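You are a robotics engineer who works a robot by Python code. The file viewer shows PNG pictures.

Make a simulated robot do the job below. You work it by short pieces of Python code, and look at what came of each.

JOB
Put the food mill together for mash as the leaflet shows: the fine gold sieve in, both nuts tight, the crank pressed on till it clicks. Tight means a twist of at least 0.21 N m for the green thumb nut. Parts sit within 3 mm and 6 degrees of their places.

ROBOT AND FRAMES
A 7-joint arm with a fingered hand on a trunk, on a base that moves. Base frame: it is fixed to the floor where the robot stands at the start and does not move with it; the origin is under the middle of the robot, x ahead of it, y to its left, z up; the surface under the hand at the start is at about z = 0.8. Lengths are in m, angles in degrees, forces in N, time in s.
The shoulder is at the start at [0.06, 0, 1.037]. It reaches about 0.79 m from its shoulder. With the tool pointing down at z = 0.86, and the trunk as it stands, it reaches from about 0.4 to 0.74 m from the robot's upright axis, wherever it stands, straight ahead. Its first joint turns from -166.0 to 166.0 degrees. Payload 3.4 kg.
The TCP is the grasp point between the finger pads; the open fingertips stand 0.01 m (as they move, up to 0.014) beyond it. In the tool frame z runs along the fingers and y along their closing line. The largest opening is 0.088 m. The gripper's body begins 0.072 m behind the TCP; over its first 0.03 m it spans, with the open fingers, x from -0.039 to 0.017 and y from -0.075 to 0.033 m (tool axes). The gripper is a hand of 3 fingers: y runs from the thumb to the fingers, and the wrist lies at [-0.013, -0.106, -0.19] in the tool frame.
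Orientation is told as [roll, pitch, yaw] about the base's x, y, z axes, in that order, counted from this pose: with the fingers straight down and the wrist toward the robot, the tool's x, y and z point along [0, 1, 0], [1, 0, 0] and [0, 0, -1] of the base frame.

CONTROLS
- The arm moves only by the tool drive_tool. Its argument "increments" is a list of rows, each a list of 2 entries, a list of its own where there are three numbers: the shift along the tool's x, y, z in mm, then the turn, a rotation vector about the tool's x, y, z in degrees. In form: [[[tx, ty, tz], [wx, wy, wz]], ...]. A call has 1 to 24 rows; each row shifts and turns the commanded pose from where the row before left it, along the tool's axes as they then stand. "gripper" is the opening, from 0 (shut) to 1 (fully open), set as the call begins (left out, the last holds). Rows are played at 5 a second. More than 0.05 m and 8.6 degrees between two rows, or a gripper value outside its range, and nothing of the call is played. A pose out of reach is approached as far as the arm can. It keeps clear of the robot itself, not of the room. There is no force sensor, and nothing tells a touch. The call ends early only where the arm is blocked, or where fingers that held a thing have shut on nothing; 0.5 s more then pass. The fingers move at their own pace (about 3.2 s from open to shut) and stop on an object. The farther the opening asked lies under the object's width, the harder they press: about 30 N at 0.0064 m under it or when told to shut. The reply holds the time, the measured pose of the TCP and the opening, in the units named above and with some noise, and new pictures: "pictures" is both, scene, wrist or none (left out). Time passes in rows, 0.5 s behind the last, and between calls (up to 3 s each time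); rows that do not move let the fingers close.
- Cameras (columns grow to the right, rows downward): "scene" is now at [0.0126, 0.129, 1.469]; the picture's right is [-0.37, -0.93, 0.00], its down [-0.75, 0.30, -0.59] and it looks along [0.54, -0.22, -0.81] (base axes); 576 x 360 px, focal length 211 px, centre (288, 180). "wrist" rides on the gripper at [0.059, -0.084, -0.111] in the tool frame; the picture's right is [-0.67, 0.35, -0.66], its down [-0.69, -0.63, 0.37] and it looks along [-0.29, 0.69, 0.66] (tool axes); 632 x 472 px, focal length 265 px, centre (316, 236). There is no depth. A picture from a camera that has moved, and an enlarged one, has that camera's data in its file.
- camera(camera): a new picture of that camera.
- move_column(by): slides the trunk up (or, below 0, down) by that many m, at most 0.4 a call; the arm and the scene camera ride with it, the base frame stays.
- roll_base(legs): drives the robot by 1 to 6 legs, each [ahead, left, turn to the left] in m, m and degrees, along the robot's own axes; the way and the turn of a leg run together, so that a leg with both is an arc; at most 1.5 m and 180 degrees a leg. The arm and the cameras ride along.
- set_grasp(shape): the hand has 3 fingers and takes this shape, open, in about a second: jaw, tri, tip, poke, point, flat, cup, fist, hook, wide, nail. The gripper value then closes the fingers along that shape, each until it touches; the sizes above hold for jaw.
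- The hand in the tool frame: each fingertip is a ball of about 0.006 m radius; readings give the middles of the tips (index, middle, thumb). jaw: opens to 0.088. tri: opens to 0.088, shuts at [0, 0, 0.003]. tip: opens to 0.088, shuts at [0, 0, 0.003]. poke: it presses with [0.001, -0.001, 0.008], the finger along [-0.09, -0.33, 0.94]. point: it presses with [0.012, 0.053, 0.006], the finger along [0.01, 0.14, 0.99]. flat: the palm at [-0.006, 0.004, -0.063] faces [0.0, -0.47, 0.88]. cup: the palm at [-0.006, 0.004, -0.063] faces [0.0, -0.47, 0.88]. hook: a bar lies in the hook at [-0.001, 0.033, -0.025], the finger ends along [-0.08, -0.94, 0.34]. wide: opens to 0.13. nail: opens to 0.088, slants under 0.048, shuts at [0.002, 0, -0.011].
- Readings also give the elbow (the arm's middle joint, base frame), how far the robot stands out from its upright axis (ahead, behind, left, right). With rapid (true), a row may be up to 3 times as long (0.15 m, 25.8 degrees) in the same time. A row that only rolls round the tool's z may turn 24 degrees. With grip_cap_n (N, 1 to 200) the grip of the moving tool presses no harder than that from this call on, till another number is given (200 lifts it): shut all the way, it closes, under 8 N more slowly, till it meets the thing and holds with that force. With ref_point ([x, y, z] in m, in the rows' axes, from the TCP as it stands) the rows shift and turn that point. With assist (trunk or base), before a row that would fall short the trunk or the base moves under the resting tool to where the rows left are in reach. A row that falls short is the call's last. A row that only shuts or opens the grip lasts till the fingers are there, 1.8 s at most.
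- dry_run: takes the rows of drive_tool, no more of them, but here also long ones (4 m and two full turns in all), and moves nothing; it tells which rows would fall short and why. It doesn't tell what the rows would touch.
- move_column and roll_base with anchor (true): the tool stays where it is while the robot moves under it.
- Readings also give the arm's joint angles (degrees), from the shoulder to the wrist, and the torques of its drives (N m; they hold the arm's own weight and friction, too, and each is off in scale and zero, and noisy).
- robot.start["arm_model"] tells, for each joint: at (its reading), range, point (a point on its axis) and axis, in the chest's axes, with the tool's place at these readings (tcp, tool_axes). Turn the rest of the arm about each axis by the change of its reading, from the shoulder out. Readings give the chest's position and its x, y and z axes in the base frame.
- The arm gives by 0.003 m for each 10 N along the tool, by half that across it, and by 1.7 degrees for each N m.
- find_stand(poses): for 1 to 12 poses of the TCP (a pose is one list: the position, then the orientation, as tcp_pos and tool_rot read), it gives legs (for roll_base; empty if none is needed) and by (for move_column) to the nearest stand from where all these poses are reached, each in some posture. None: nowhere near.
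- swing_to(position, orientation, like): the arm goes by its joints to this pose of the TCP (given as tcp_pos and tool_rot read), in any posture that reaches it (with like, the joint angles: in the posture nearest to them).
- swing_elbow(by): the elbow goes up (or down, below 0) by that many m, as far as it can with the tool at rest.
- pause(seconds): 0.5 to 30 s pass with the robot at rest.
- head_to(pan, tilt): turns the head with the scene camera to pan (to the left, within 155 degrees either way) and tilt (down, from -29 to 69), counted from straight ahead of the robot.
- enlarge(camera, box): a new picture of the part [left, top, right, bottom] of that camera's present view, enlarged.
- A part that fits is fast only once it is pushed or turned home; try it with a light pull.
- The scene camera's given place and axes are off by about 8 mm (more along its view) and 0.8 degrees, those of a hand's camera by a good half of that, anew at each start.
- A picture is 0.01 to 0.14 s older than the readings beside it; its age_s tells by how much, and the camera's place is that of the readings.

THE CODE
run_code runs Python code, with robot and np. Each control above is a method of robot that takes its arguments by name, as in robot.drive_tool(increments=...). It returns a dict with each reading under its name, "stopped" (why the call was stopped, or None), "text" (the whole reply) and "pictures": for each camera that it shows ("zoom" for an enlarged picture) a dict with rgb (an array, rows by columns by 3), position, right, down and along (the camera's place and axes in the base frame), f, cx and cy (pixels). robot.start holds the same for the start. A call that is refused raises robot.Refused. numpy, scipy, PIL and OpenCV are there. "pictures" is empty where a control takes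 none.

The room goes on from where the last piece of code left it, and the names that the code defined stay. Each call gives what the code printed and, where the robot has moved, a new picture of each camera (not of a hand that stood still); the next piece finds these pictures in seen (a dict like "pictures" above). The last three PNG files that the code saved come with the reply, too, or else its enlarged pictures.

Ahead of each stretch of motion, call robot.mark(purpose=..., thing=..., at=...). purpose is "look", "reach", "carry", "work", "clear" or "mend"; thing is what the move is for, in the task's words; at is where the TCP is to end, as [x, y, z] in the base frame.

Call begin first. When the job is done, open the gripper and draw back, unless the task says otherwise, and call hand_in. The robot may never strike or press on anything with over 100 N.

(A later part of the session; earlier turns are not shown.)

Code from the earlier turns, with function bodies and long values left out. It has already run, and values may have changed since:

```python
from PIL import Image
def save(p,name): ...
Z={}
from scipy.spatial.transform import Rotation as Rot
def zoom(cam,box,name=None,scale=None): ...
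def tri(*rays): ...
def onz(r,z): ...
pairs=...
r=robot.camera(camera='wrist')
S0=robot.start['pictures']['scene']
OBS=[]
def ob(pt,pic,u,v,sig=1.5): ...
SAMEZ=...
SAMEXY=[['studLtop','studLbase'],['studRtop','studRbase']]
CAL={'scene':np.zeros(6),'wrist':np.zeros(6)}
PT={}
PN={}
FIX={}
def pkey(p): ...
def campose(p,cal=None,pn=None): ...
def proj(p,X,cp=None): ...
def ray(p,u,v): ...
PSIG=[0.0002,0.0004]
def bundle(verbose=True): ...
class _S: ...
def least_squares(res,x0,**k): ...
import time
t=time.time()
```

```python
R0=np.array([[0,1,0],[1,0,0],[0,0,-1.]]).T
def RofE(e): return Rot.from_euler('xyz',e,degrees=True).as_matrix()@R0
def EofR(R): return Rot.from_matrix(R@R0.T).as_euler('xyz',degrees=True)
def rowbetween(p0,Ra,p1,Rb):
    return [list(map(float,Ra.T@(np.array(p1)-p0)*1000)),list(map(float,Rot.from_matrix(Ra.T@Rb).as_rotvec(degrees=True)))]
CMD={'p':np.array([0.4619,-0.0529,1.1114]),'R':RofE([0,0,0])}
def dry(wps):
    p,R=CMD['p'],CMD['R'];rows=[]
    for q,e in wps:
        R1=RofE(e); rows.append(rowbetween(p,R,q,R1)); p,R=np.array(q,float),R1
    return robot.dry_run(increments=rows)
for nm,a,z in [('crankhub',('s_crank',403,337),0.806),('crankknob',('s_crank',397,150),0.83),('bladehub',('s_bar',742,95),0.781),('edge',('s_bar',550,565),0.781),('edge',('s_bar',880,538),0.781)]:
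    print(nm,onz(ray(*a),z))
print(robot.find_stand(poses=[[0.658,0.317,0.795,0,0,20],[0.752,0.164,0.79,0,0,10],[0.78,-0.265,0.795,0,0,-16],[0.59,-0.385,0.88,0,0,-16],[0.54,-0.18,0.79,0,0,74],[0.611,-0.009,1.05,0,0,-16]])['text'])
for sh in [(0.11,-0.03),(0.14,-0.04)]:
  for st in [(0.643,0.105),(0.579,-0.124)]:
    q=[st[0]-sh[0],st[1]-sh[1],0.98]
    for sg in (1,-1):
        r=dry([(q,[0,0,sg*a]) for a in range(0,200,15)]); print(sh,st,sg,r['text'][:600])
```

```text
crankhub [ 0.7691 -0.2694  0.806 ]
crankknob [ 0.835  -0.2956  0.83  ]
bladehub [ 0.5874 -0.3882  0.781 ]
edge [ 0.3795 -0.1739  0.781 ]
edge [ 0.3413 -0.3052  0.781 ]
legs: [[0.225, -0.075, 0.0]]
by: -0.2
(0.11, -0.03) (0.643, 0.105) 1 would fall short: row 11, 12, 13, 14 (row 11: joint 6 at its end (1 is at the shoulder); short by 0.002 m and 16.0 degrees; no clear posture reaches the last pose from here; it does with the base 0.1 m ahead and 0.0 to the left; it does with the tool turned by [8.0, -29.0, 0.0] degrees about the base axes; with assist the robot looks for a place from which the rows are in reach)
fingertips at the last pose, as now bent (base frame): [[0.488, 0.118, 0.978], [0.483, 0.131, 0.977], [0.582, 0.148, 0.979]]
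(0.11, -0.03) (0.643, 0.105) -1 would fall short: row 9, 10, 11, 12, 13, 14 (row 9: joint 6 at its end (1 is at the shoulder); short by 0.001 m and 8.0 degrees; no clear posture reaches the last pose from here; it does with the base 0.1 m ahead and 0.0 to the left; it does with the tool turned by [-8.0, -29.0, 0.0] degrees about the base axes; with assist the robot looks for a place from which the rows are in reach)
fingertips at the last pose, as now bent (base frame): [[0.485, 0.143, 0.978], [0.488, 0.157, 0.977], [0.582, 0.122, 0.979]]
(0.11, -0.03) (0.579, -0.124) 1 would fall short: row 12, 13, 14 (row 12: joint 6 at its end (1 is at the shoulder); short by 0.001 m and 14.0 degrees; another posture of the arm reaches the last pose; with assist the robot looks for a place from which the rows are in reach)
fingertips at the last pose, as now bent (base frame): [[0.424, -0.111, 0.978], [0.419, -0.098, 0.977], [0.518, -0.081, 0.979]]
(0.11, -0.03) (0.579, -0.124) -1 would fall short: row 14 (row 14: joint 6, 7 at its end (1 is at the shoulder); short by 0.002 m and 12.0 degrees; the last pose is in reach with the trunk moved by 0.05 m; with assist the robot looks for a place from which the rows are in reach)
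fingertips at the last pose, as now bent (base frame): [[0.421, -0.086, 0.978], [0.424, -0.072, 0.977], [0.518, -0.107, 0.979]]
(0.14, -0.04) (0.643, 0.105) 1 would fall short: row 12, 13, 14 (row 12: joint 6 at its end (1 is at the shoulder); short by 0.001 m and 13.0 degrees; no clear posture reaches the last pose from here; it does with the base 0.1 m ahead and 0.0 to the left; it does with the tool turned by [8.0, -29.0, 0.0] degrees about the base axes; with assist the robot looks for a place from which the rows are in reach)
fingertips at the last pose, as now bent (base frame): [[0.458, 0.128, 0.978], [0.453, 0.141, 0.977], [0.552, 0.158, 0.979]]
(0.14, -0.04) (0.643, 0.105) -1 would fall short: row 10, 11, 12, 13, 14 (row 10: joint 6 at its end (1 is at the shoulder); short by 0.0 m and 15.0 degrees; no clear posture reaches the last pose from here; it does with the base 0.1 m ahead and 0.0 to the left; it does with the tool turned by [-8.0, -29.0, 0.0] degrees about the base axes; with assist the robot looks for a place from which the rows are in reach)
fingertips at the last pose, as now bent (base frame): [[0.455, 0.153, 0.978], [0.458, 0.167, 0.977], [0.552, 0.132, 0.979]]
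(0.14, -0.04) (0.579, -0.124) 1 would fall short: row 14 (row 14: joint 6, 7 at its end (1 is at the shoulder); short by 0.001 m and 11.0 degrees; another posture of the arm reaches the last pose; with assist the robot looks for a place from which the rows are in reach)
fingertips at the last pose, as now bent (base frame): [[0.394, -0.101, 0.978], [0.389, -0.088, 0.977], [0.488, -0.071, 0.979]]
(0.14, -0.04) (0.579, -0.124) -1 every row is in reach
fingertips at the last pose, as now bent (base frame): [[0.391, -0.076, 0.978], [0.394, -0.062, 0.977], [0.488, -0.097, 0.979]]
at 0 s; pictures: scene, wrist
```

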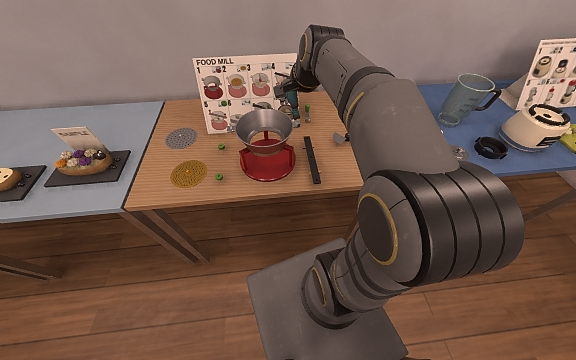

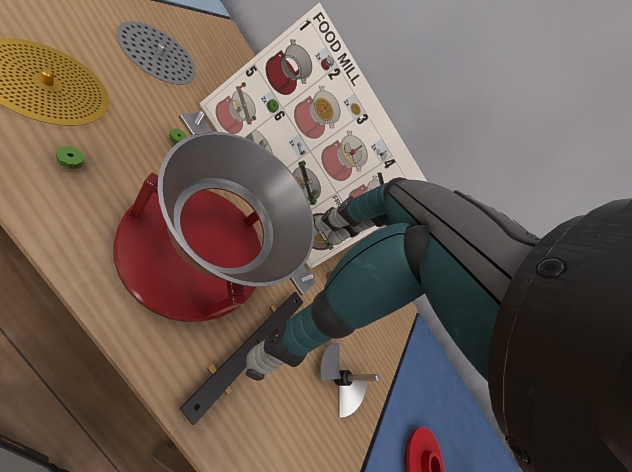

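```python
sh=np.array([0.14,-0.01,0])
for q,y in [([0.658,0.317,0.79],25),([0.752,0.164,0.785],30),([0.587,0.206,0.785],30),([0.769,-0.269,0.795],-21),([0.587,-0.388,0.87],-30),([0.539,-0.18,0.785],75),([0.611,-0.009,1.1],-16),([0.611,-0.009,0.99],-106)]:
    r=dry([(np.array([q[0],q[1],1.05])-sh,[0,0,y]),(np.array(q)-sh,[0,0,y])]); print(q,y,r['text'].split('\n')[0][:300])
    assert 'every row' in r['text']
LOG=[]
robot.mark(purpose='reach',thing='fine gold sieve',at=[0.658,0.317,0.795])
r=robot.roll_base(legs=[[0.14,-0.01,0]]); LOG.append(r); print(r['text'])
```

```text
[0.658, 0.317, 0.79] 25 every row is in reach
[0.752, 0.164, 0.785] 30 every row is in reach
[0.587, 0.206, 0.785] 30 every row is in reach
[0.769, -0.269, 0.795] -21 every row is in reach
[0.587, -0.388, 0.87] -30 every row is in reach
[0.539, -0.18, 0.785] 75 every row is in reach
[0.611, -0.009, 1.1] -16 every row is in reach
[0.611, -0.009, 0.99] -106 every row is in reach
time: 1.6
tcp_pos: [0.6042, -0.0613, 1.1104]
tool_rot: [0.0, 0.0, 0.1]
finger_gap: 0.088
shape: jaw
fingertips: [[0.0045, 0.0496, 0.0021], [-0.0094, 0.0502, 0.0027], [0.0004, -0.0506, 0.0012]]
joint angles: [6.7, -9.4, -5.0, 105.3, 8.5, 48.0, -15.6]
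joint torques: [0.22, -4.53, 0.01, -5.39, 0.16, -0.39, 0.03]
elbow: [0.1919, -0.0099, 1.299]
trunk travel left (down, up): [-0.51, 0.08]
robot x, y, heading: [0.1447, -0.0075, -0.1]
stands out: [0.527, 0.268, 0.247, 0.247]
chest position: [0.1421, -0.01, 1.037]
chest axes: [[1.0, 0.0, 0.0003], [0.0, 1.0, -0.0004], [-0.0003, 0.0004, 1.0]]
head pan, tilt: [-22.0, 54.2]
at 2 s; pictures: scene, wrist
```

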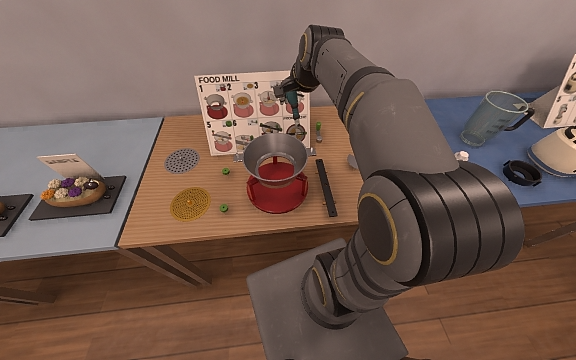

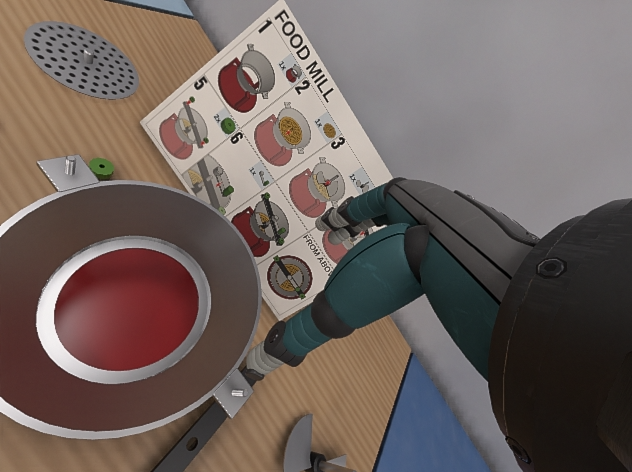

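```python
from PIL import ImageDraw
def cur(cam):
    p=robot.camera(camera=cam)['pictures'][cam]; p['cam']=cam; p['sc']=1; return p
def sheet(cam,pts,name,half=50,sc=3,cols=3,mark=True):
    c=cur(cam); H,W=c['rgb'].shape[:2]; T=2*half*sc; tiles=[]
    if not isinstance(pts,dict): pts={n:PT[n] for n in pts}
    for n,X in pts.items():
        u,v=proj(c,X)
        if not(2<u<W-2 and 2<v<H-2) or (np.array(X)-c['position'])@c['along']<0: continue
        bw,bh=int(W/6),int(H/6)
        l=int(np.clip(u-bw/2,0,W-bw)); t=int(np.clip(v-bh/2,0,H-bh))
        p=zoom(cam,[l,t,l+bw,t+bh],None,1); u,v=proj(p,X); x0,y0=int(round(u))-half,int(round(v))-half
        im=Image.fromarray(p['rgb'].astype(np.uint8)).crop((x0,y0,x0+2*half,y0+2*half)).resize((T,T),Image.BICUBIC)
        i=len(tiles); ox,oy=(i%cols)*T,(i//cols)*T
        q=dict(p); q['cx']=p['cx']-x0+ox/sc; q['cy']=p['cy']-y0+oy/sc; q['sc']=sc; q['raw']=p
        Z[name+':'+n]=q; tiles.append((n,im,ox,oy,proj(q,X)))
    S=Image.new('RGB',(cols*T,max(1,(len(tiles)+cols-1)//cols)*T)); d=ImageDraw.Draw(S)
    for n,im,ox,oy,uv in tiles:
        S.paste(im,(ox,oy)); d.text((ox+3,oy+3),n,fill=(255,255,0))
        if mark:
            u,v=uv
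            for a,b in [(1,0),(-1,0),(0,1),(0,-1)]: d.line([u+3*a,v+3*b,u+9*a,v+9*b],fill=(0,255,255))
        print(name,n,np.round(uv,1))
    S.save(name+'.png')
def obs(name,d,sig=2.5):
    for n,uv in d.items(): ob(n,name+':'+n,uv[0],uv[1],uv[2] if len(uv)>2 else sig)
zoom('wrist',[190,160,350,310],'leaf')
sheet('scene',['sievepin','nutA','nutB','greypin','studLtop','studRtop','barnear','barfar','leafBLi'],'s1')
sheet('wrist',['nutB','greypin','studLtop','studRtop','barfar','leafBLi','tabLcorner','tabRcorner','bladetip2'],'w1')
print({a:b for a,b in cur('wrist').items() if a!='rgb'})
```

```text
s1 sievepin [152.1 151.6]
s1 nutA [451.1 150.6]
s1 nutB [751.5 151.1]
s1 greypin [151.5 450.2]
s1 studLtop [449.7 451. ]
s1 studRtop [750.9 451.4]
s1 barnear [151.1 749.6]
s1 barfar [450.  752.4]
s1 leafBLi [749.9 752.1]
w1 nutB [149.8 150.5]
w1 greypin [450.2 151.2]
w1 studLtop [750.7 149.7]
w1 studRtop [151.  450.5]
w1 barfar [451.3 451.8]
w1 leafBLi [749.7 450.6]
w1 tabLcorner [151.4 751.4]
w1 tabRcorner [450.3 750.7]
w1 bladetip2 [752.  750.2]
{'position': array([ 0.5196, -0.0032,  1.2228]), 'right': array([ 0.348 , -0.6695,  0.6563]), 'down': array([-0.6285, -0.6861, -0.3665]), 'along': array([ 0.6956, -0.2849, -0.6595]), 'f': 264.9, 'cx': 316.0, 'cy': 236.0, 'age_s': 0.03, 'cam': 'wrist', 'sc': 1}
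at 2 s; pictures: leaf.png, s1.png, w1.png
```

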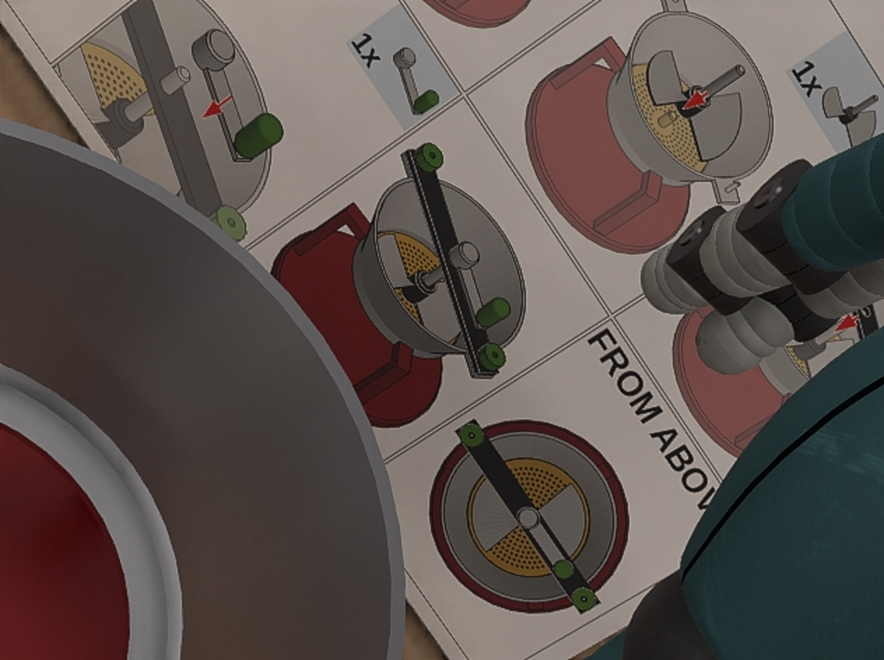

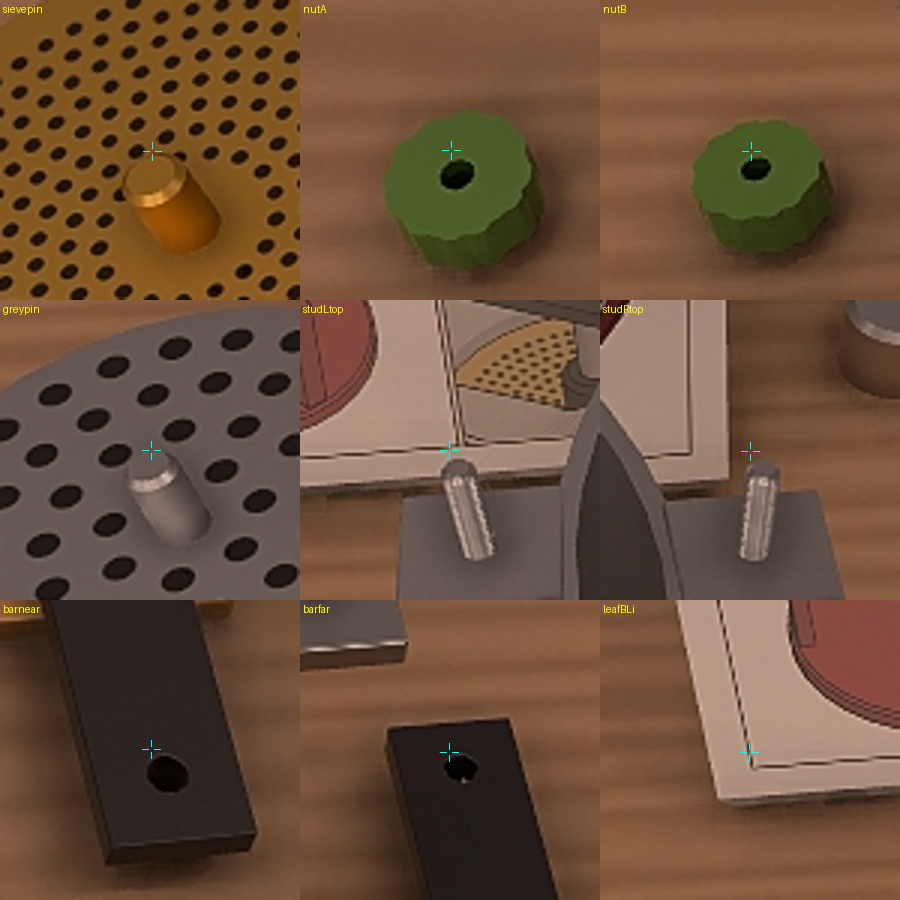

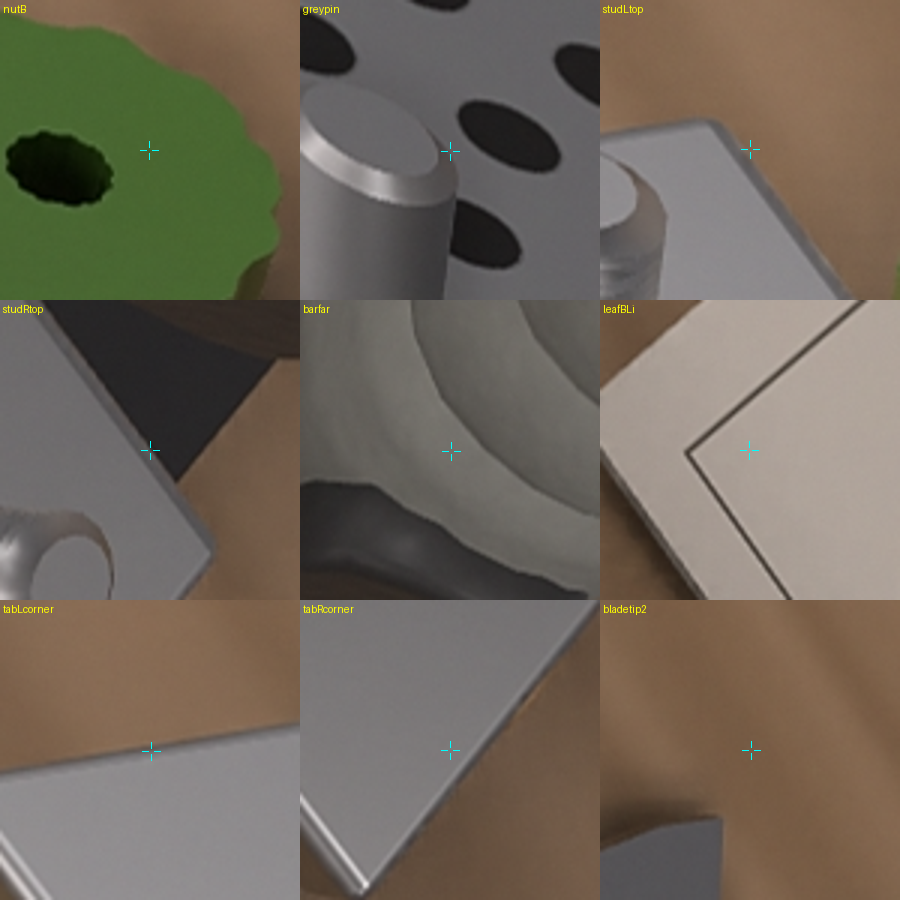

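```python
obs('s1',{'sievepin':(155,177),'nutA':(457,174),'nutB':(755,169),'greypin':(151,466),'studLtop':(458,469),'studRtop':(763,469),'barnear':(167,773),'barfar':(460,768),'leafBLi':(753,768)})
obs('w1',{'nutB':(59,169),'greypin':(372,129),'studRtop':(72,577,5),'leafBLi':(687,453),'tabRcorner':(364,888,6),'bladetip2':(721,818,5)})
PSIG[:]=[0.0005,0.0008]
bundle()
print({a:b for a,b in cur('scene').items() if a!='rgb'})
PT['barmid']=(PT['barnear']+PT['barfar'])/2
sheet('wrist',['studLtop','studRtop','tabLcorner','barmid'],'w2',half=75,sc=2)
zoom('scene',[228,125,324,185],'s_bowl2')
zoom('scene',[295,112,359,152],'s_crank2')
```

```text
cost 9.916440690468967 121
{'scene': array([-0.0045, -0.0009,  0.0151,  0.0039, -0.0072, -0.0027]), 'wrist': array([ 0.0008,  0.0014, -0.0052, -0.0003,  0.0015, -0.0013])} [0.0029 0.003  0.0047 0.0032 0.0035 0.0034 0.0026 0.0026 0.0045 0.0032
 0.0035 0.0035]
barc1 [ 0.4103 -0.1246  0.8153] [0.0039 0.0034 0.0047]
barc2 [ 0.4034 -0.1512  0.8153] [0.0039 0.0035 0.0047]
barc3 [ 0.6549 -0.1924  0.8153] [0.0046 0.0038 0.0047]
barc4 [ 0.6477 -0.2187  0.8153] [0.0046 0.0039 0.0047]
barfar [ 0.6387 -0.202   0.8153] [0.0044 0.0037 0.0047]
barnear [ 0.4198 -0.1417  0.8153] [0.0039 0.0034 0.0047]
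bladetip1 [ 0.5482 -0.3196  0.819 ] [0.0046 0.005  0.0063]
bladetip2 [ 0.6412 -0.3469  0.802 ] [0.0044 0.0043 0.0051]
greypin [0.8635 0.3143 0.8242] [0.005  0.0041 0.0045]
leafBL [0.8434 0.1983 0.8073] [0.007  0.0041 0.0064]
leafBLi [0.8442 0.189  0.8127] [0.0049 0.0038 0.0047]
nutA [0.5737 0.1983 0.8177] [0.004  0.0035 0.0044]
nutB [0.7322 0.1585 0.8178] [0.0044 0.0036 0.0044]
sievepin [0.6419 0.305  0.8242] [0.0042 0.0038 0.0045]
studLbase [0.6273 0.1025 0.9757] [0.004  0.0032 0.004 ]
studLtop [0.6273 0.1025 0.9955] [0.004  0.0032 0.004 ]
studRbase [ 0.5666 -0.1168  0.9756] [0.0038 0.0032 0.004 ]
studRtop [ 0.5666 -0.1168  0.9955] [0.0038 0.0032 0.004 ]
tabLcorner [0.6176 0.1188 0.9756] [0.0041 0.0033 0.004 ]
tabRcorner [ 0.55   -0.126   0.9756] [0.0038 0.0032 0.004 ]
{'position': array([0.155 , 0.1187, 1.469 ]), 'right': array([-0.3744, -0.9272,  0.0003]), 'down': array([-0.7516,  0.3033, -0.5858]), 'along': array([ 0.5431, -0.2196, -0.8104]), 'f': 210.9, 'cx': 288.0, 'cy': 180.0, 'age_s': 0.037, 'cam': 'scene', 'sc': 1}
w2 studLtop [151.5 150.6]
w2 studRtop [449.6 150.2]
w2 tabLcorner [750.  149.8]
w2 barmid [149.8 450.2]
at 2 s; pictures: w2.png, s_bowl2.png, s_crank2.png
```

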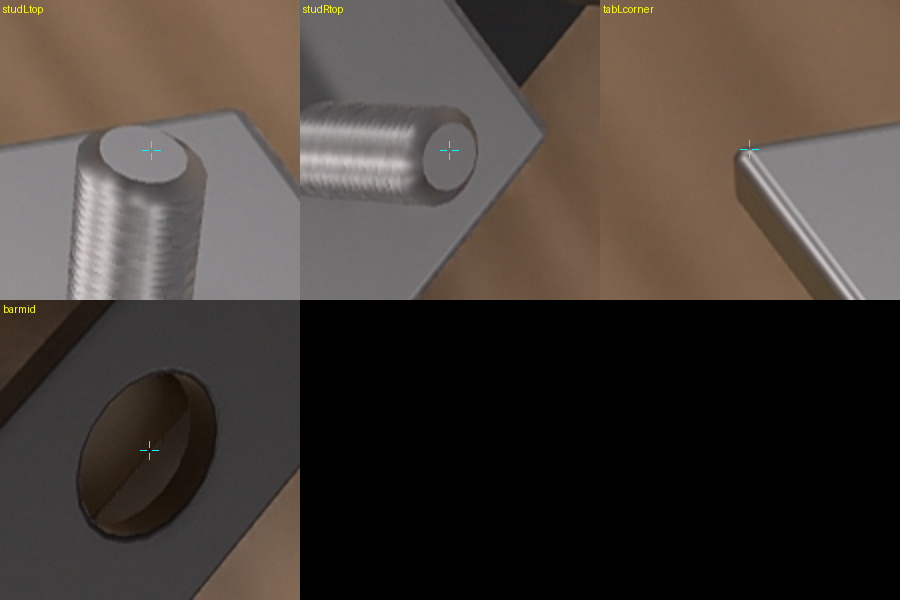

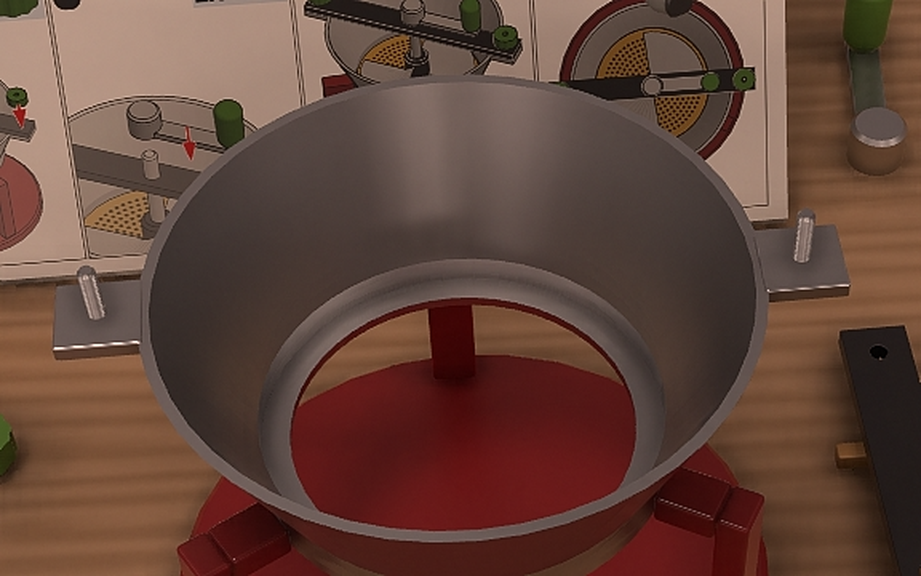

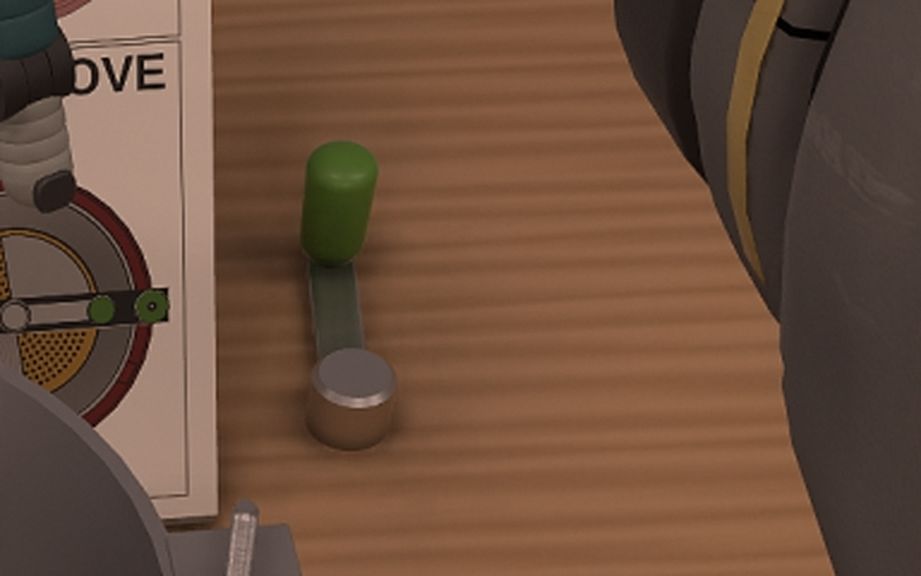

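```python
obs('w2',{'studLtop':(143,154),'studRtop':(449,156),'barmid':(147,455)})
OBS[:]=[o for o in OBS if o[1]!='w1:studRtop']
ob('barmid','s_bar',399,264,1.5)
ob('crankhub','s_crank',404,336,2); ob('crankhub','s_crank2',355,373,2)
SAMEZ[0].append('barmid')
bundle(['studLtop','studRtop','sievepin','crankhub','barmid','nutA'])
zoom('wrist',[0,150,290,440],'w_bowl2')
def circfit(P):
    P=np.array(P)[:,:2]; A=np.c_[2*P,np.ones(len(P))]; s=np.linalg.lstsq(A,(P**2).sum(1),rcond=None)[0]; r=np.sqrt(s[2]+s[0]**2+s[1]**2)
    return s[:2],round(r,4),round(float(np.abs(np.linalg.norm(P-s[:2],axis=1)-r).max()),4)
def circ(pic,uvs,z): return circfit([onz(ray(pic,*uv),z) for uv in uvs])
for z in (0.80,0.805,0.81):
    print(z,circ('s_sieve',[(77,330),(270,476),(608,215),(410,71),(200,145),(500,397)],z), circ('w_sieve',[(720,470),(470,628),(30,53),(400,131),(2,485),(600,256),(200,574)],z))
for z in (0.88,0.89,0.90,0.91):
    print(z,circ('s_bowl2',[(290,440),(460,298),(637,430),(345,338),(580,333)],z), circ('w_bowl',[(277,390),(385,290),(554,450),(450,555),(325,498),(500,335)],z))
```

```text
cost 10.266278175655414 132
{'scene': array([-0.0043, -0.0009,  0.0154,  0.0041, -0.0069, -0.0031]), 'wrist': array([ 0.0008,  0.0013, -0.0052, -0.0009,  0.0021, -0.0019])} [0.0029 0.003  0.0047 0.0031 0.0033 0.0031 0.0026 0.0026 0.0045 0.003
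 0.0033 0.0032]
barmid [ 0.5287 -0.172   0.816 ] [0.004  0.0034 0.0044]
crankhub [ 0.7582 -0.2622  0.8198] [0.0077 0.0052 0.0076]
nutA [0.5735 0.1977 0.8178] [0.004  0.0034 0.0044]
sievepin [0.6417 0.3045 0.8242] [0.0042 0.0037 0.0045]
studLtop [0.6265 0.1021 0.996 ] [0.0039 0.0031 0.004 ]
studRtop [ 0.5661 -0.1169  0.996 ] [0.0038 0.0031 0.004 ]
0.8 (array([0.645, 0.306]), np.float64(0.0699), 0.0012) (array([0.6458, 0.3079]), np.float64(0.071), 0.0012)
0.805 (array([0.6402, 0.3046]), np.float64(0.0694), 0.0012) (array([0.6426, 0.3044]), np.float64(0.0702), 0.0012)
0.81 (array([0.6355, 0.3033]), np.float64(0.0688), 0.0012) (array([0.6394, 0.3008]), np.float64(0.0693), 0.0012)
0.88 (array([ 0.6149, -0.0124]), np.float64(0.0633), 0.0007) (array([ 0.6139, -0.0083]), np.float64(0.0647), 0.001)
0.89 (array([ 0.6071, -0.0101]), np.float64(0.0622), 0.0007) (array([ 0.607 , -0.0078]), np.float64(0.0628), 0.0009)
0.9 (array([ 0.5993, -0.0078]), np.float64(0.0611), 0.0007) (array([ 0.6001, -0.0074]), np.float64(0.0609), 0.0009)
0.91 (array([ 0.5915, -0.0056]), np.float64(0.06), 0.0007) (array([ 0.5932, -0.007 ]), np.float64(0.0591), 0.0009)
at 2 s; pictures: w_bowl2.png
```

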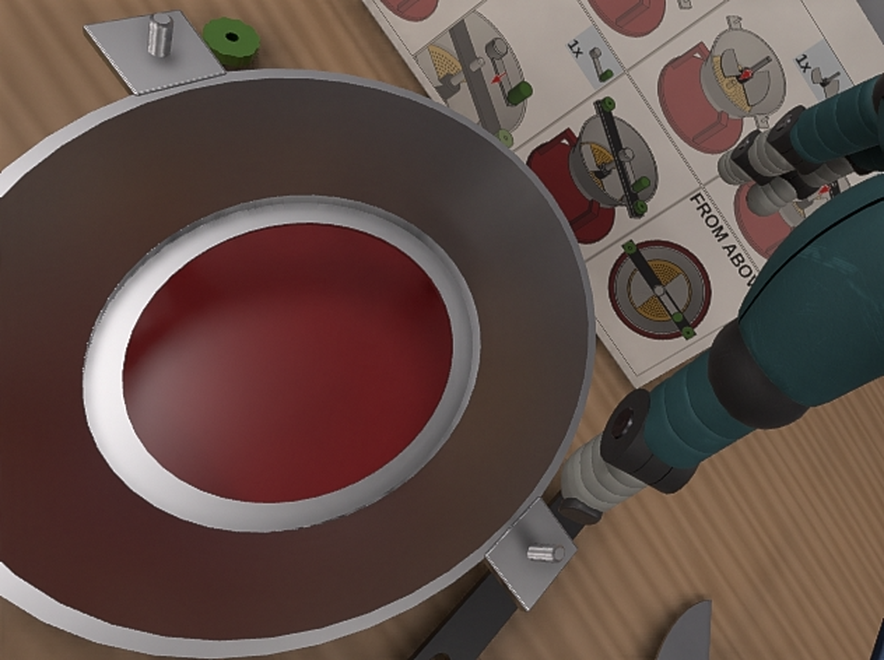

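```python
from scipy.spatial.transform import Slerp
CMD={'p':np.array([0.6038,-0.0622,1.111]),'R':RofE([0,0,0.05])}
def smoothpath(P,rad):
    P=[np.array(p,float) for p in P]; out=[P[0]]
    for a,b,c in zip(P,P[1:],P[2:]):
        la,lc=np.linalg.norm(a-b),np.linalg.norm(c-b)
        ra=min(rad,la*(1 if a is P[0] else .5)); rc=min(rad,lc*(1 if c is P[-1] else .5))
        s,e=b+(a-b)/la*ra,b+(c-b)/lc*rc
        for t in np.linspace(0,1,20): out.append((1-t)**2*s+2*t*(1-t)*b+t*t*e)
    out.append(P[-1]); return np.array(out)
def plan(wps,e=None,step=0.035,rad=0.08,rstep=7.0,rot=(0,1),ease=True,n=None):
    C=smoothpath([CMD['p']]+list(wps),rad); s=np.r_[0,np.cumsum(np.linalg.norm(np.diff(C,axis=0),axis=1))]; L=s[-1]
    R1=CMD['R'] if e is None else (RofE(e) if np.ndim(e)==1 else e)
    rv=Rot.from_matrix(R1@CMD['R'].T).as_rotvec(); ang=np.degrees(np.linalg.norm(rv))
    N=n or 1
    while True:
        w=np.ones(N)
        if ease:
            i=np.arange(N); w=np.minimum(1,np.minimum((i+1)/3,(N-i)/3))
        t=np.cumsum(w)/w.sum(); tr=np.clip((t-rot[0])/(rot[1]-rot[0]),0,1)
        if np.diff(np.r_[0,t]).max()*L<=step+1e-9 and np.diff(np.r_[0,tr]).max()*ang<=rstep: break
        N+=1
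    return [(np.array([np.interp(a*L,s,C[:,j]) for j in range(3)]),Rot.from_rotvec(rv*b).as_matrix()@CMD['R']) for a,b in zip(t,tr)]
def rows_of(poses):
    p,R=CMD['p'],CMD['R']; rows=[]
    for q,R1 in poses: rows.append(rowbetween(p,R,q,R1)); p,R=q,R1
    return rows
def show(r):
    print('t',r['time'],'stop',r['stopped'],'cmd',CMD['p'],np.round(EofR(CMD['R']),2),'| err mm',np.round((np.array(r['tcp_pos'])-CMD['p'])*1e3,1),r['tool_rot'],'gap',r['finger_gap'],'tq',r['joint torques'])
def play(poses,g=None,check=True,**k):
    rows=rows_of(poses); assert len(rows)<=24,len(rows)
    if check:
        t=robot.dry_run(increments=rows)['text']; assert 'every row' in t,t
    if g is not None: k['gripper']=float(g)
    r=robot.drive_tool(increments=rows,**k)
    CMD['p'],CMD['R']=poses[-1][0].copy(),poses[-1][1].copy(); r['cmd']=(CMD['p'].copy(),CMD['R'].copy()); LOG.append(r); show(r)
    if r['stopped'] or 'short' in r['text']: print(r['text']); raise RuntimeError('stopped')
    return r
def hold(n=1): return [(CMD['p'].copy(),CMD['R'].copy())]*n
sp=PT['sievepin']
robot.mark(purpose='reach',thing='fine gold sieve',at=[float(sp[0]),float(sp[1]),0.817])
r=play(plan([[sp[0],sp[1],1.05],[sp[0],sp[1],0.865]],[0,0,35],rad=0.14),g=0.42)
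print(r['text'])
```

```text
t 6.2 stop None cmd [0.6417 0.3045 0.865 ] [ 0.  0. 35.] | err mm [ 3.1 -0.9  1.1] [-0.1, 0.1, 34.7] gap 0.0368 tq [0.55, -9.94, 1.13, -4.96, 0.07, -0.33, -0.02]
time: 6.2
tcp_pos: [0.6448, 0.3036, 0.8661]
tool_rot: [-0.1, 0.1, 34.7]
finger_gap: 0.0368
shape: jaw
fingertips: [[0.0054, 0.0231, 0.0028], [-0.0093, 0.0236, 0.0032], [-0.0002, -0.0253, 0.002]]
joint angles: [-21.8, 36.0, 15.2, 95.1, -28.7, 14.2, 22.1]
joint torques: [0.55, -9.94, 1.13, -4.96, 0.07, -0.33, -0.02]
elbow: [0.3649, 0.0643, 1.2258]
joints allow a turn about the tool's z of: [100.0, -90.0]
trunk travel left (down, up): [-0.51, 0.08]
robot x, y, heading: [0.1446, -0.0075, -0.1]
stands out: [0.557, 0.268, 0.351, 0.247]
chest position: [0.1414, -0.0091, 1.0371]
chest axes: [[1.0, 0.0, 0.0001], [0.0, 1.0, -0.001], [-0.0001, 0.001, 1.0]]
head pan, tilt: [-22.0, 54.2]
at 6 s; pictures: scene, wrist
```

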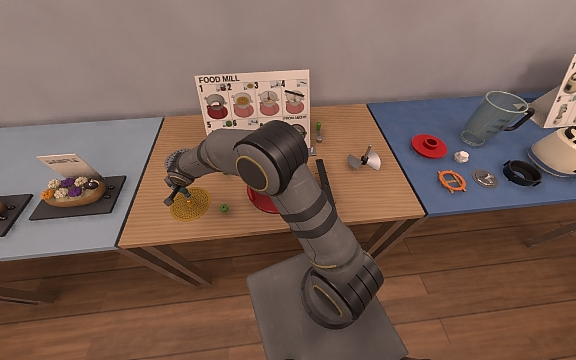

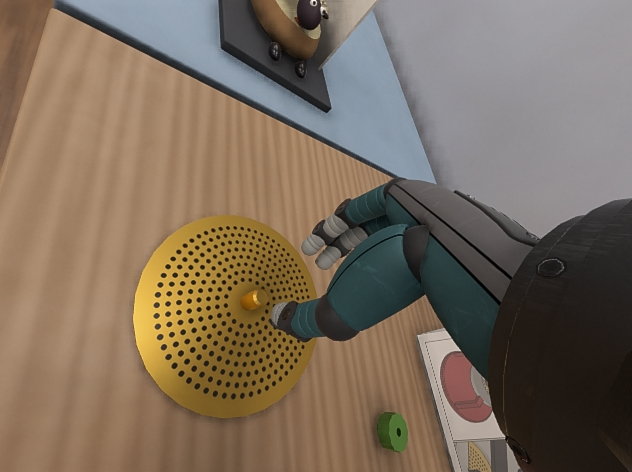

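```python
MOUNT=[]
def addmount(r,p):
    R=RofE(r['tool_rot']); Rc=np.array([p['right'],p['down'],p['along']]).T
    MOUNT.append((R.T@(p['position']-np.array(r['tcp_pos'])),Rot.from_matrix(R.T@Rc)))
addmount(robot.start,robot.start['pictures']['wrist']); addmount(LOG[0],Z['w_bowl2']); addmount(LOG[-1],cur('wrist'))
for m in MOUNT: print(m[0],m[1].as_rotvec(degrees=True))
def mount(): return np.mean([m[0] for m in MOUNT],0),Rot.concatenate([m[1] for m in MOUNT]).mean().as_matrix()
def tcp_of(p):
    t,Rm=mount(); Rc=Rot.from_matrix(np.array([p['right'],p['down'],p['along']]).T).as_matrix()
    n=PN.get(pkey(p),np.zeros(6)); o=p['position']+Rc@n[:3]; Rc=Rc@Rot.from_rotvec(n[3:]).as_matrix()
    R=Rc@Rm.T; return o-R@t,R
c=cur('wrist'); tp,tR=tcp_of(c); print(tp,EofR(tR))
pts={n:PT[n] for n in ['sievepin','nutB','leafBLi']}
for n,f in zip(['index','middle','thumb'],LOG[-1]['fingertips']): pts[n]=tp+tR@np.array(f)
sheet('wrist',pts,'w3',half=150,sc=1)
zoom('scene',[335,140,399,180],'s_blade')
zoom('scene',[155,175,235,225],'s_sieve2')
```

```text
[ 0.0596 -0.0826 -0.1114] [-41.713   46.8058 130.8543]
[ 0.0582 -0.0845 -0.1124] [-41.6625  46.9329 130.8229]
[ 0.058  -0.0839 -0.1104] [-41.6684  46.978  130.7573]
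[0.6451 0.3031 0.8651] [-0.0936  0.0499 34.7506]
w3 sievepin [150.3 150.4]
w3 nutB [450.5 149.5]
w3 leafBLi [749.7 150. ]
w3 index [150.4 450. ]
w3 middle [449.7 449.6]
w3 thumb [750.1 449.7]
at 6 s; pictures: w3.png, s_blade.png, s_sieve2.png
```

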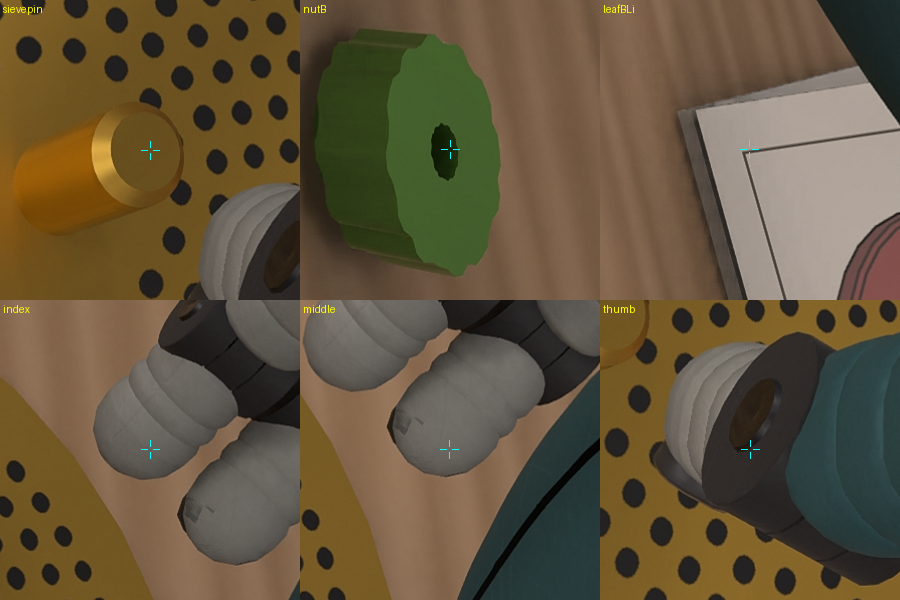

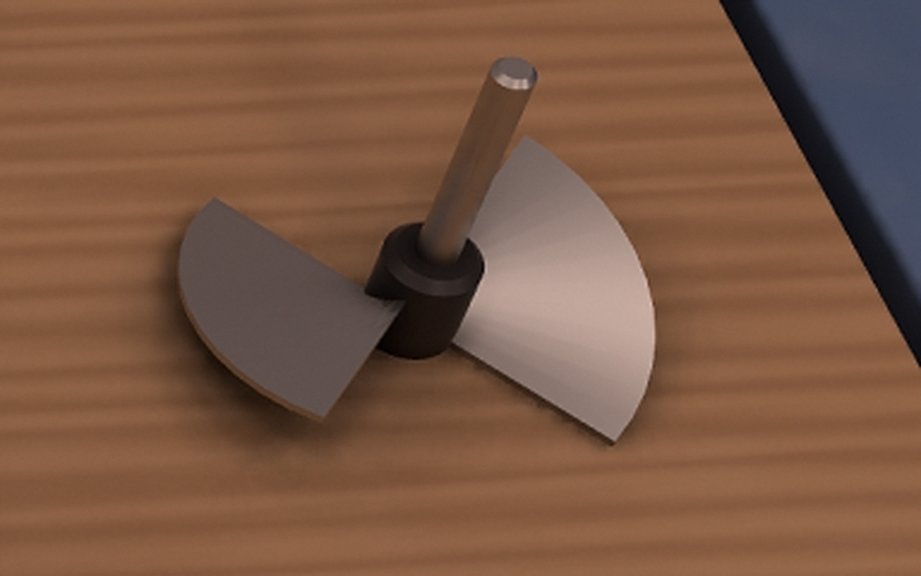

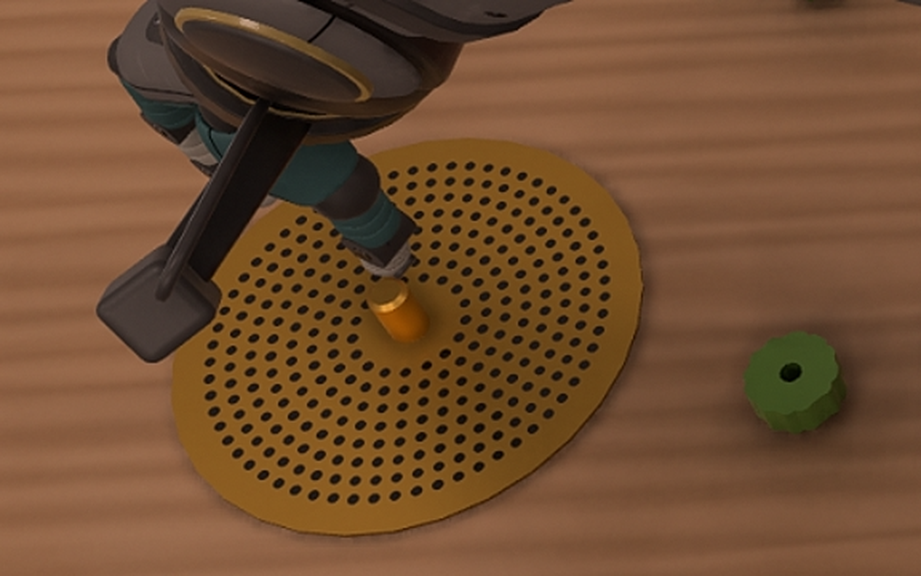

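```python
def mount():
    t=np.mean([m[0] for m in MOUNT],0); t0=np.array([0.059,-0.084,-0.111]); n=len(MOUNT)
    return t0+np.clip((t-t0)*n/(n+6),-.0005,.0005),Rot.concatenate([m[1] for m in MOUNT]).mean().as_matrix()
TOBS=[]
def toolcam(cal=None):
    t,Rm=MNT; c=(CAL if cal is None else cal)['wrist']; return t+Rm@c[:3],Rm@Rot.from_rotvec(c[3:]).as_matrix()
MNT=mount()
def bundle(verbose=True):
    global MNT; MNT=mount()
    names=sorted({o[0] for o in OBS}); keys=sorted({pkey(Z[o[1]]) for o in OBS})
    for n in names:
        if n not in PT:
            rs=[ray(o[1],o[2],o[3]) for o in OBS if o[0]==n]
            PT[n]=tri(*rs)[0] if len({pkey(Z[o[1]]) for o in OBS if o[0]==n})>1 else onz(rs[0],0.9)
    x0=np.concatenate([CAL['scene'],CAL['wrist']]+[PT[n] for n in names]+[PN.get(k,np.zeros(6)) for k in keys])
    rep={pkey(Z[o[1]]):Z[o[1]] for o in OBS}; ok=[pkey(Z[o[1]]) for o in OBS]
    def un(x):
        return {'scene':x[:6],'wrist':x[6:12]},{n:x[12+3*i:15+3*i] for i,n in enumerate(names)},{k:x[12+3*len(names)+6*i:18+3*len(names)+6*i] for i,k in enumerate(keys)}
    def res(x):
        cal,pt,pn=un(x); r=[]
        cps={k:campose(rep[k],cal,pn) for k in keys}
        for (n,pic,u,v,s),k in zip(OBS,ok): r+=list((proj(Z[pic],pt[n],cps[k])-[u,v])/s)
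        tc=toolcam(cal)
        for X,pic,u,v,s in TOBS: r+=list((proj(Z[pic],X,tc)-[u,v])/s)
        r+=list(cal['scene']/[.005,.005,.01,.009,.009,.009])+list(cal['wrist']/[.003,.003,.005,.005,.005,.005])
        for k in keys: r+=list(pn[k]/np.repeat(PSIG,3))
        for g in SAMEZ:
            g=[n for n in g if n in pt]
            for n in g[1:]: r.append((pt[n][2]-pt[g[0]][2])/.0003)
        for g in SAMEXY:
            g=[n for n in g if n in pt]
            for n in g[1:]: r+=list((pt[n][:2]-pt[g[0]][:2])/.0002)
        for n,(X,s) in FIX.items():
            if n in pt: r+=list((pt[n]-X)/s)
        for n in names: r+=list((pt[n]-PT[n])/1.0)
        return np.array(r)
    s=least_squares(res,x0)
    cal,pt,pn=un(s.x); r=res(s.x); CAL.update(cal);PT.update(pt);PN.update(pn)
    sd=np.sqrt(np.diag(np.linalg.inv(s.jac.T@s.jac)))
    if verbose:
        print('cost',round(s.cost,1),len(r)-len(x0)-3*len(names)); print(CAL,sd[:12])
        for i,n in enumerate(names):
            if verbose is True or n in verbose: print(n,PT[n],sd[12+3*i:15+3*i])
        for i,o in enumerate(OBS+TOBS):
            if np.abs(r[2*i:2*i+2]).max()>2: print('  big',o,r[2*i:2*i+2])
obs('w3',{'sievepin':(145,151),'nutB':(445,152),'leafBLi':(744,153)},1.2)
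ob('sievepin','s_sieve2',386,291,1.5); ob('nutA','s_sieve2',790,372,1.5)
ob('shafttop','s_blade',514,69,1.5); ob('shafttop','w_blade',606,329,2); ob('bladetip1','s_blade',325,416,3); ob('bladetip2','s_blade',215,197,3)
ob('bladetip3','s_blade',616,440,3); ob('bladetip3','w_blade',335,606,3); SAMEZ.append(['bladetip2','bladetip3'])
bundle(['sievepin','studLtop','studRtop','shafttop'])
ft=LOG[-1]['fingertips']
TOBS+= [(np.array(ft[0]),'w3:index',147,427,8),(np.array(ft[1]),'w3:middle',447,423,8)]
bundle(['sievepin','studLtop','studRtop','shafttop','bladetip1','bladetip2','bladetip3','nutA'])
tp,tR=tcp_of(cur('wrist')); print(tp,EofR(tR),'pin in tool',tR.T@(PT['sievepin']-tp))
a=ray('w3:sievepin',135,102);b=ray('w3:sievepin',140,207); print('pin dia',np.linalg.norm(onz(a,PT['sievepin'][2]-.001)-onz(b,PT['sievepin'][2]-.001)))
```

```text
cost 10.7 83
{'scene': array([-0.0042, -0.0007,  0.0158,  0.0038, -0.0061, -0.0041]), 'wrist': array([ 0.0004,  0.0016, -0.0049, -0.0017,  0.0028, -0.0032])} [0.0021 0.0025 0.0032 0.0026 0.0027 0.0026 0.0024 0.002  0.0035 0.0027
 0.0025 0.0023]
shafttop [ 0.5802 -0.3736  0.9   ] [0.0039 0.0042 0.0054]
sievepin [0.6419 0.3043 0.8225] [0.003  0.0021 0.004 ]
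studLtop [0.6263 0.1017 0.9953] [0.0028 0.0021 0.0038]
studRtop [ 0.5661 -0.1174  0.9953] [0.0027 0.0021 0.0038]
cost 11.4 87
{'scene': array([-0.0031, -0.0003,  0.0155,  0.0043, -0.0049, -0.0024]), 'wrist': array([ 0.0011,  0.0034, -0.0055, -0.0028,  0.0043, -0.0017])} [0.0018 0.0018 0.0023 0.0025 0.0024 0.002  0.0007 0.0007 0.0032 0.0025
 0.0021 0.0019]
bladetip1 [ 0.5459 -0.3224  0.8198] [0.0033 0.0034 0.0052]
bladetip2 [ 0.6392 -0.3504  0.8023] [0.0029 0.0025 0.0041]
bladetip3 [ 0.5196 -0.4044  0.8023] [0.0027 0.0028 0.0041]
nutA [0.5727 0.1952 0.8172] [0.0025 0.0008 0.003 ]
shafttop [ 0.5782 -0.3752  0.9007] [0.0034 0.0038 0.0047]
sievepin [0.6415 0.3021 0.8229] [0.0028 0.0008 0.0031]
studLtop [0.6253 0.0996 0.9957] [0.0026 0.0009 0.0027]
studRtop [ 0.5646 -0.1192  0.9957] [0.0024 0.0013 0.0028]
[0.6453 0.303  0.8654] [-0.0987  0.046  34.7603] pin in tool [ 0.0014 -0.0036  0.0425]
pin dia 0.011762295516469656
at 6 s; pictures: none, as the robot has not moved
```

```python
def sync(pr=True):
    r=LOG[-1]; c=cur('wrist'); 
    if not r.get('mounted'): addmount(r,c); r['mounted']=True
    tp,tR=tcp_of(c)
    p=0.7*tp+0.3*np.array(r['tcp_pos']); R=Rot.from_matrix([tR,RofE(r['tool_rot'])]).mean([.7,.3]).as_matrix()
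    if pr: print('sync',p,EofR(R),'d',np.round((p-CMD['p'])*1e3,1),'cam-read',np.round((tp-r['tcp_pos'])*1e3,1))
    CMD['p'],CMD['R']=p,R
def mark(purpose,thing,at): robot.mark(purpose=purpose,thing=thing,at=[round(float(a),4) for a in at])
sync()
R=RofE([0,0,35]); T=PT['sievepin']-R@np.array([-0.0015,-0.0005,0]); T[2]=0.817
r=play(plan([[T[0],T[1],0.84],T],[0,0,35],step=0.018,rad=0.02),g=0.33)
sync()
tp,tR=CMD['p'],CMD['R']
pts={n:PT[n] for n in ['sievepin','nutB','leafBLi']}
for n,f in zip(['index','middle','thumb'],LOG[-1]['fingertips']): pts[n]=tp+tR@np.array(f)
sheet('wrist',pts,'w4',half=150,sc=1)
zoom('wrist',[240,220,360,310],'w_pin')
```

```text
sync [0.6451 0.3032 0.8657] [-0.1002  0.071  34.7333] d [ 3.4 -1.2  0.7] cam-read [ 0.4 -0.5 -0.6]
t 7.5 stop None cmd [0.6411 0.3036 0.817 ] [ 0.  0. 35.] | err mm [-1.8  0.9  0.4] [-0.2, 0.1, 35.4] gap 0.0281 tq [0.47, -10.28, 0.47, -4.51, 0.03, -0.48, -0.02]
sync [0.6389 0.3052 0.8166] [-0.1247  0.1481 35.3971] d [-2.1  1.6 -0.4] cam-read [-0.5  1.  -1.2]
w4 sievepin [149.6 149.7]
w4 nutB [449.5 150. ]
w4 leafBLi [749.9 150.1]
w4 index [150.  450.4]
w4 middle [450.3 450.1]
w4 thumb [750.  450.5]
at 8 s; pictures: scene, wrist, w4.png, w_pin.png
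```

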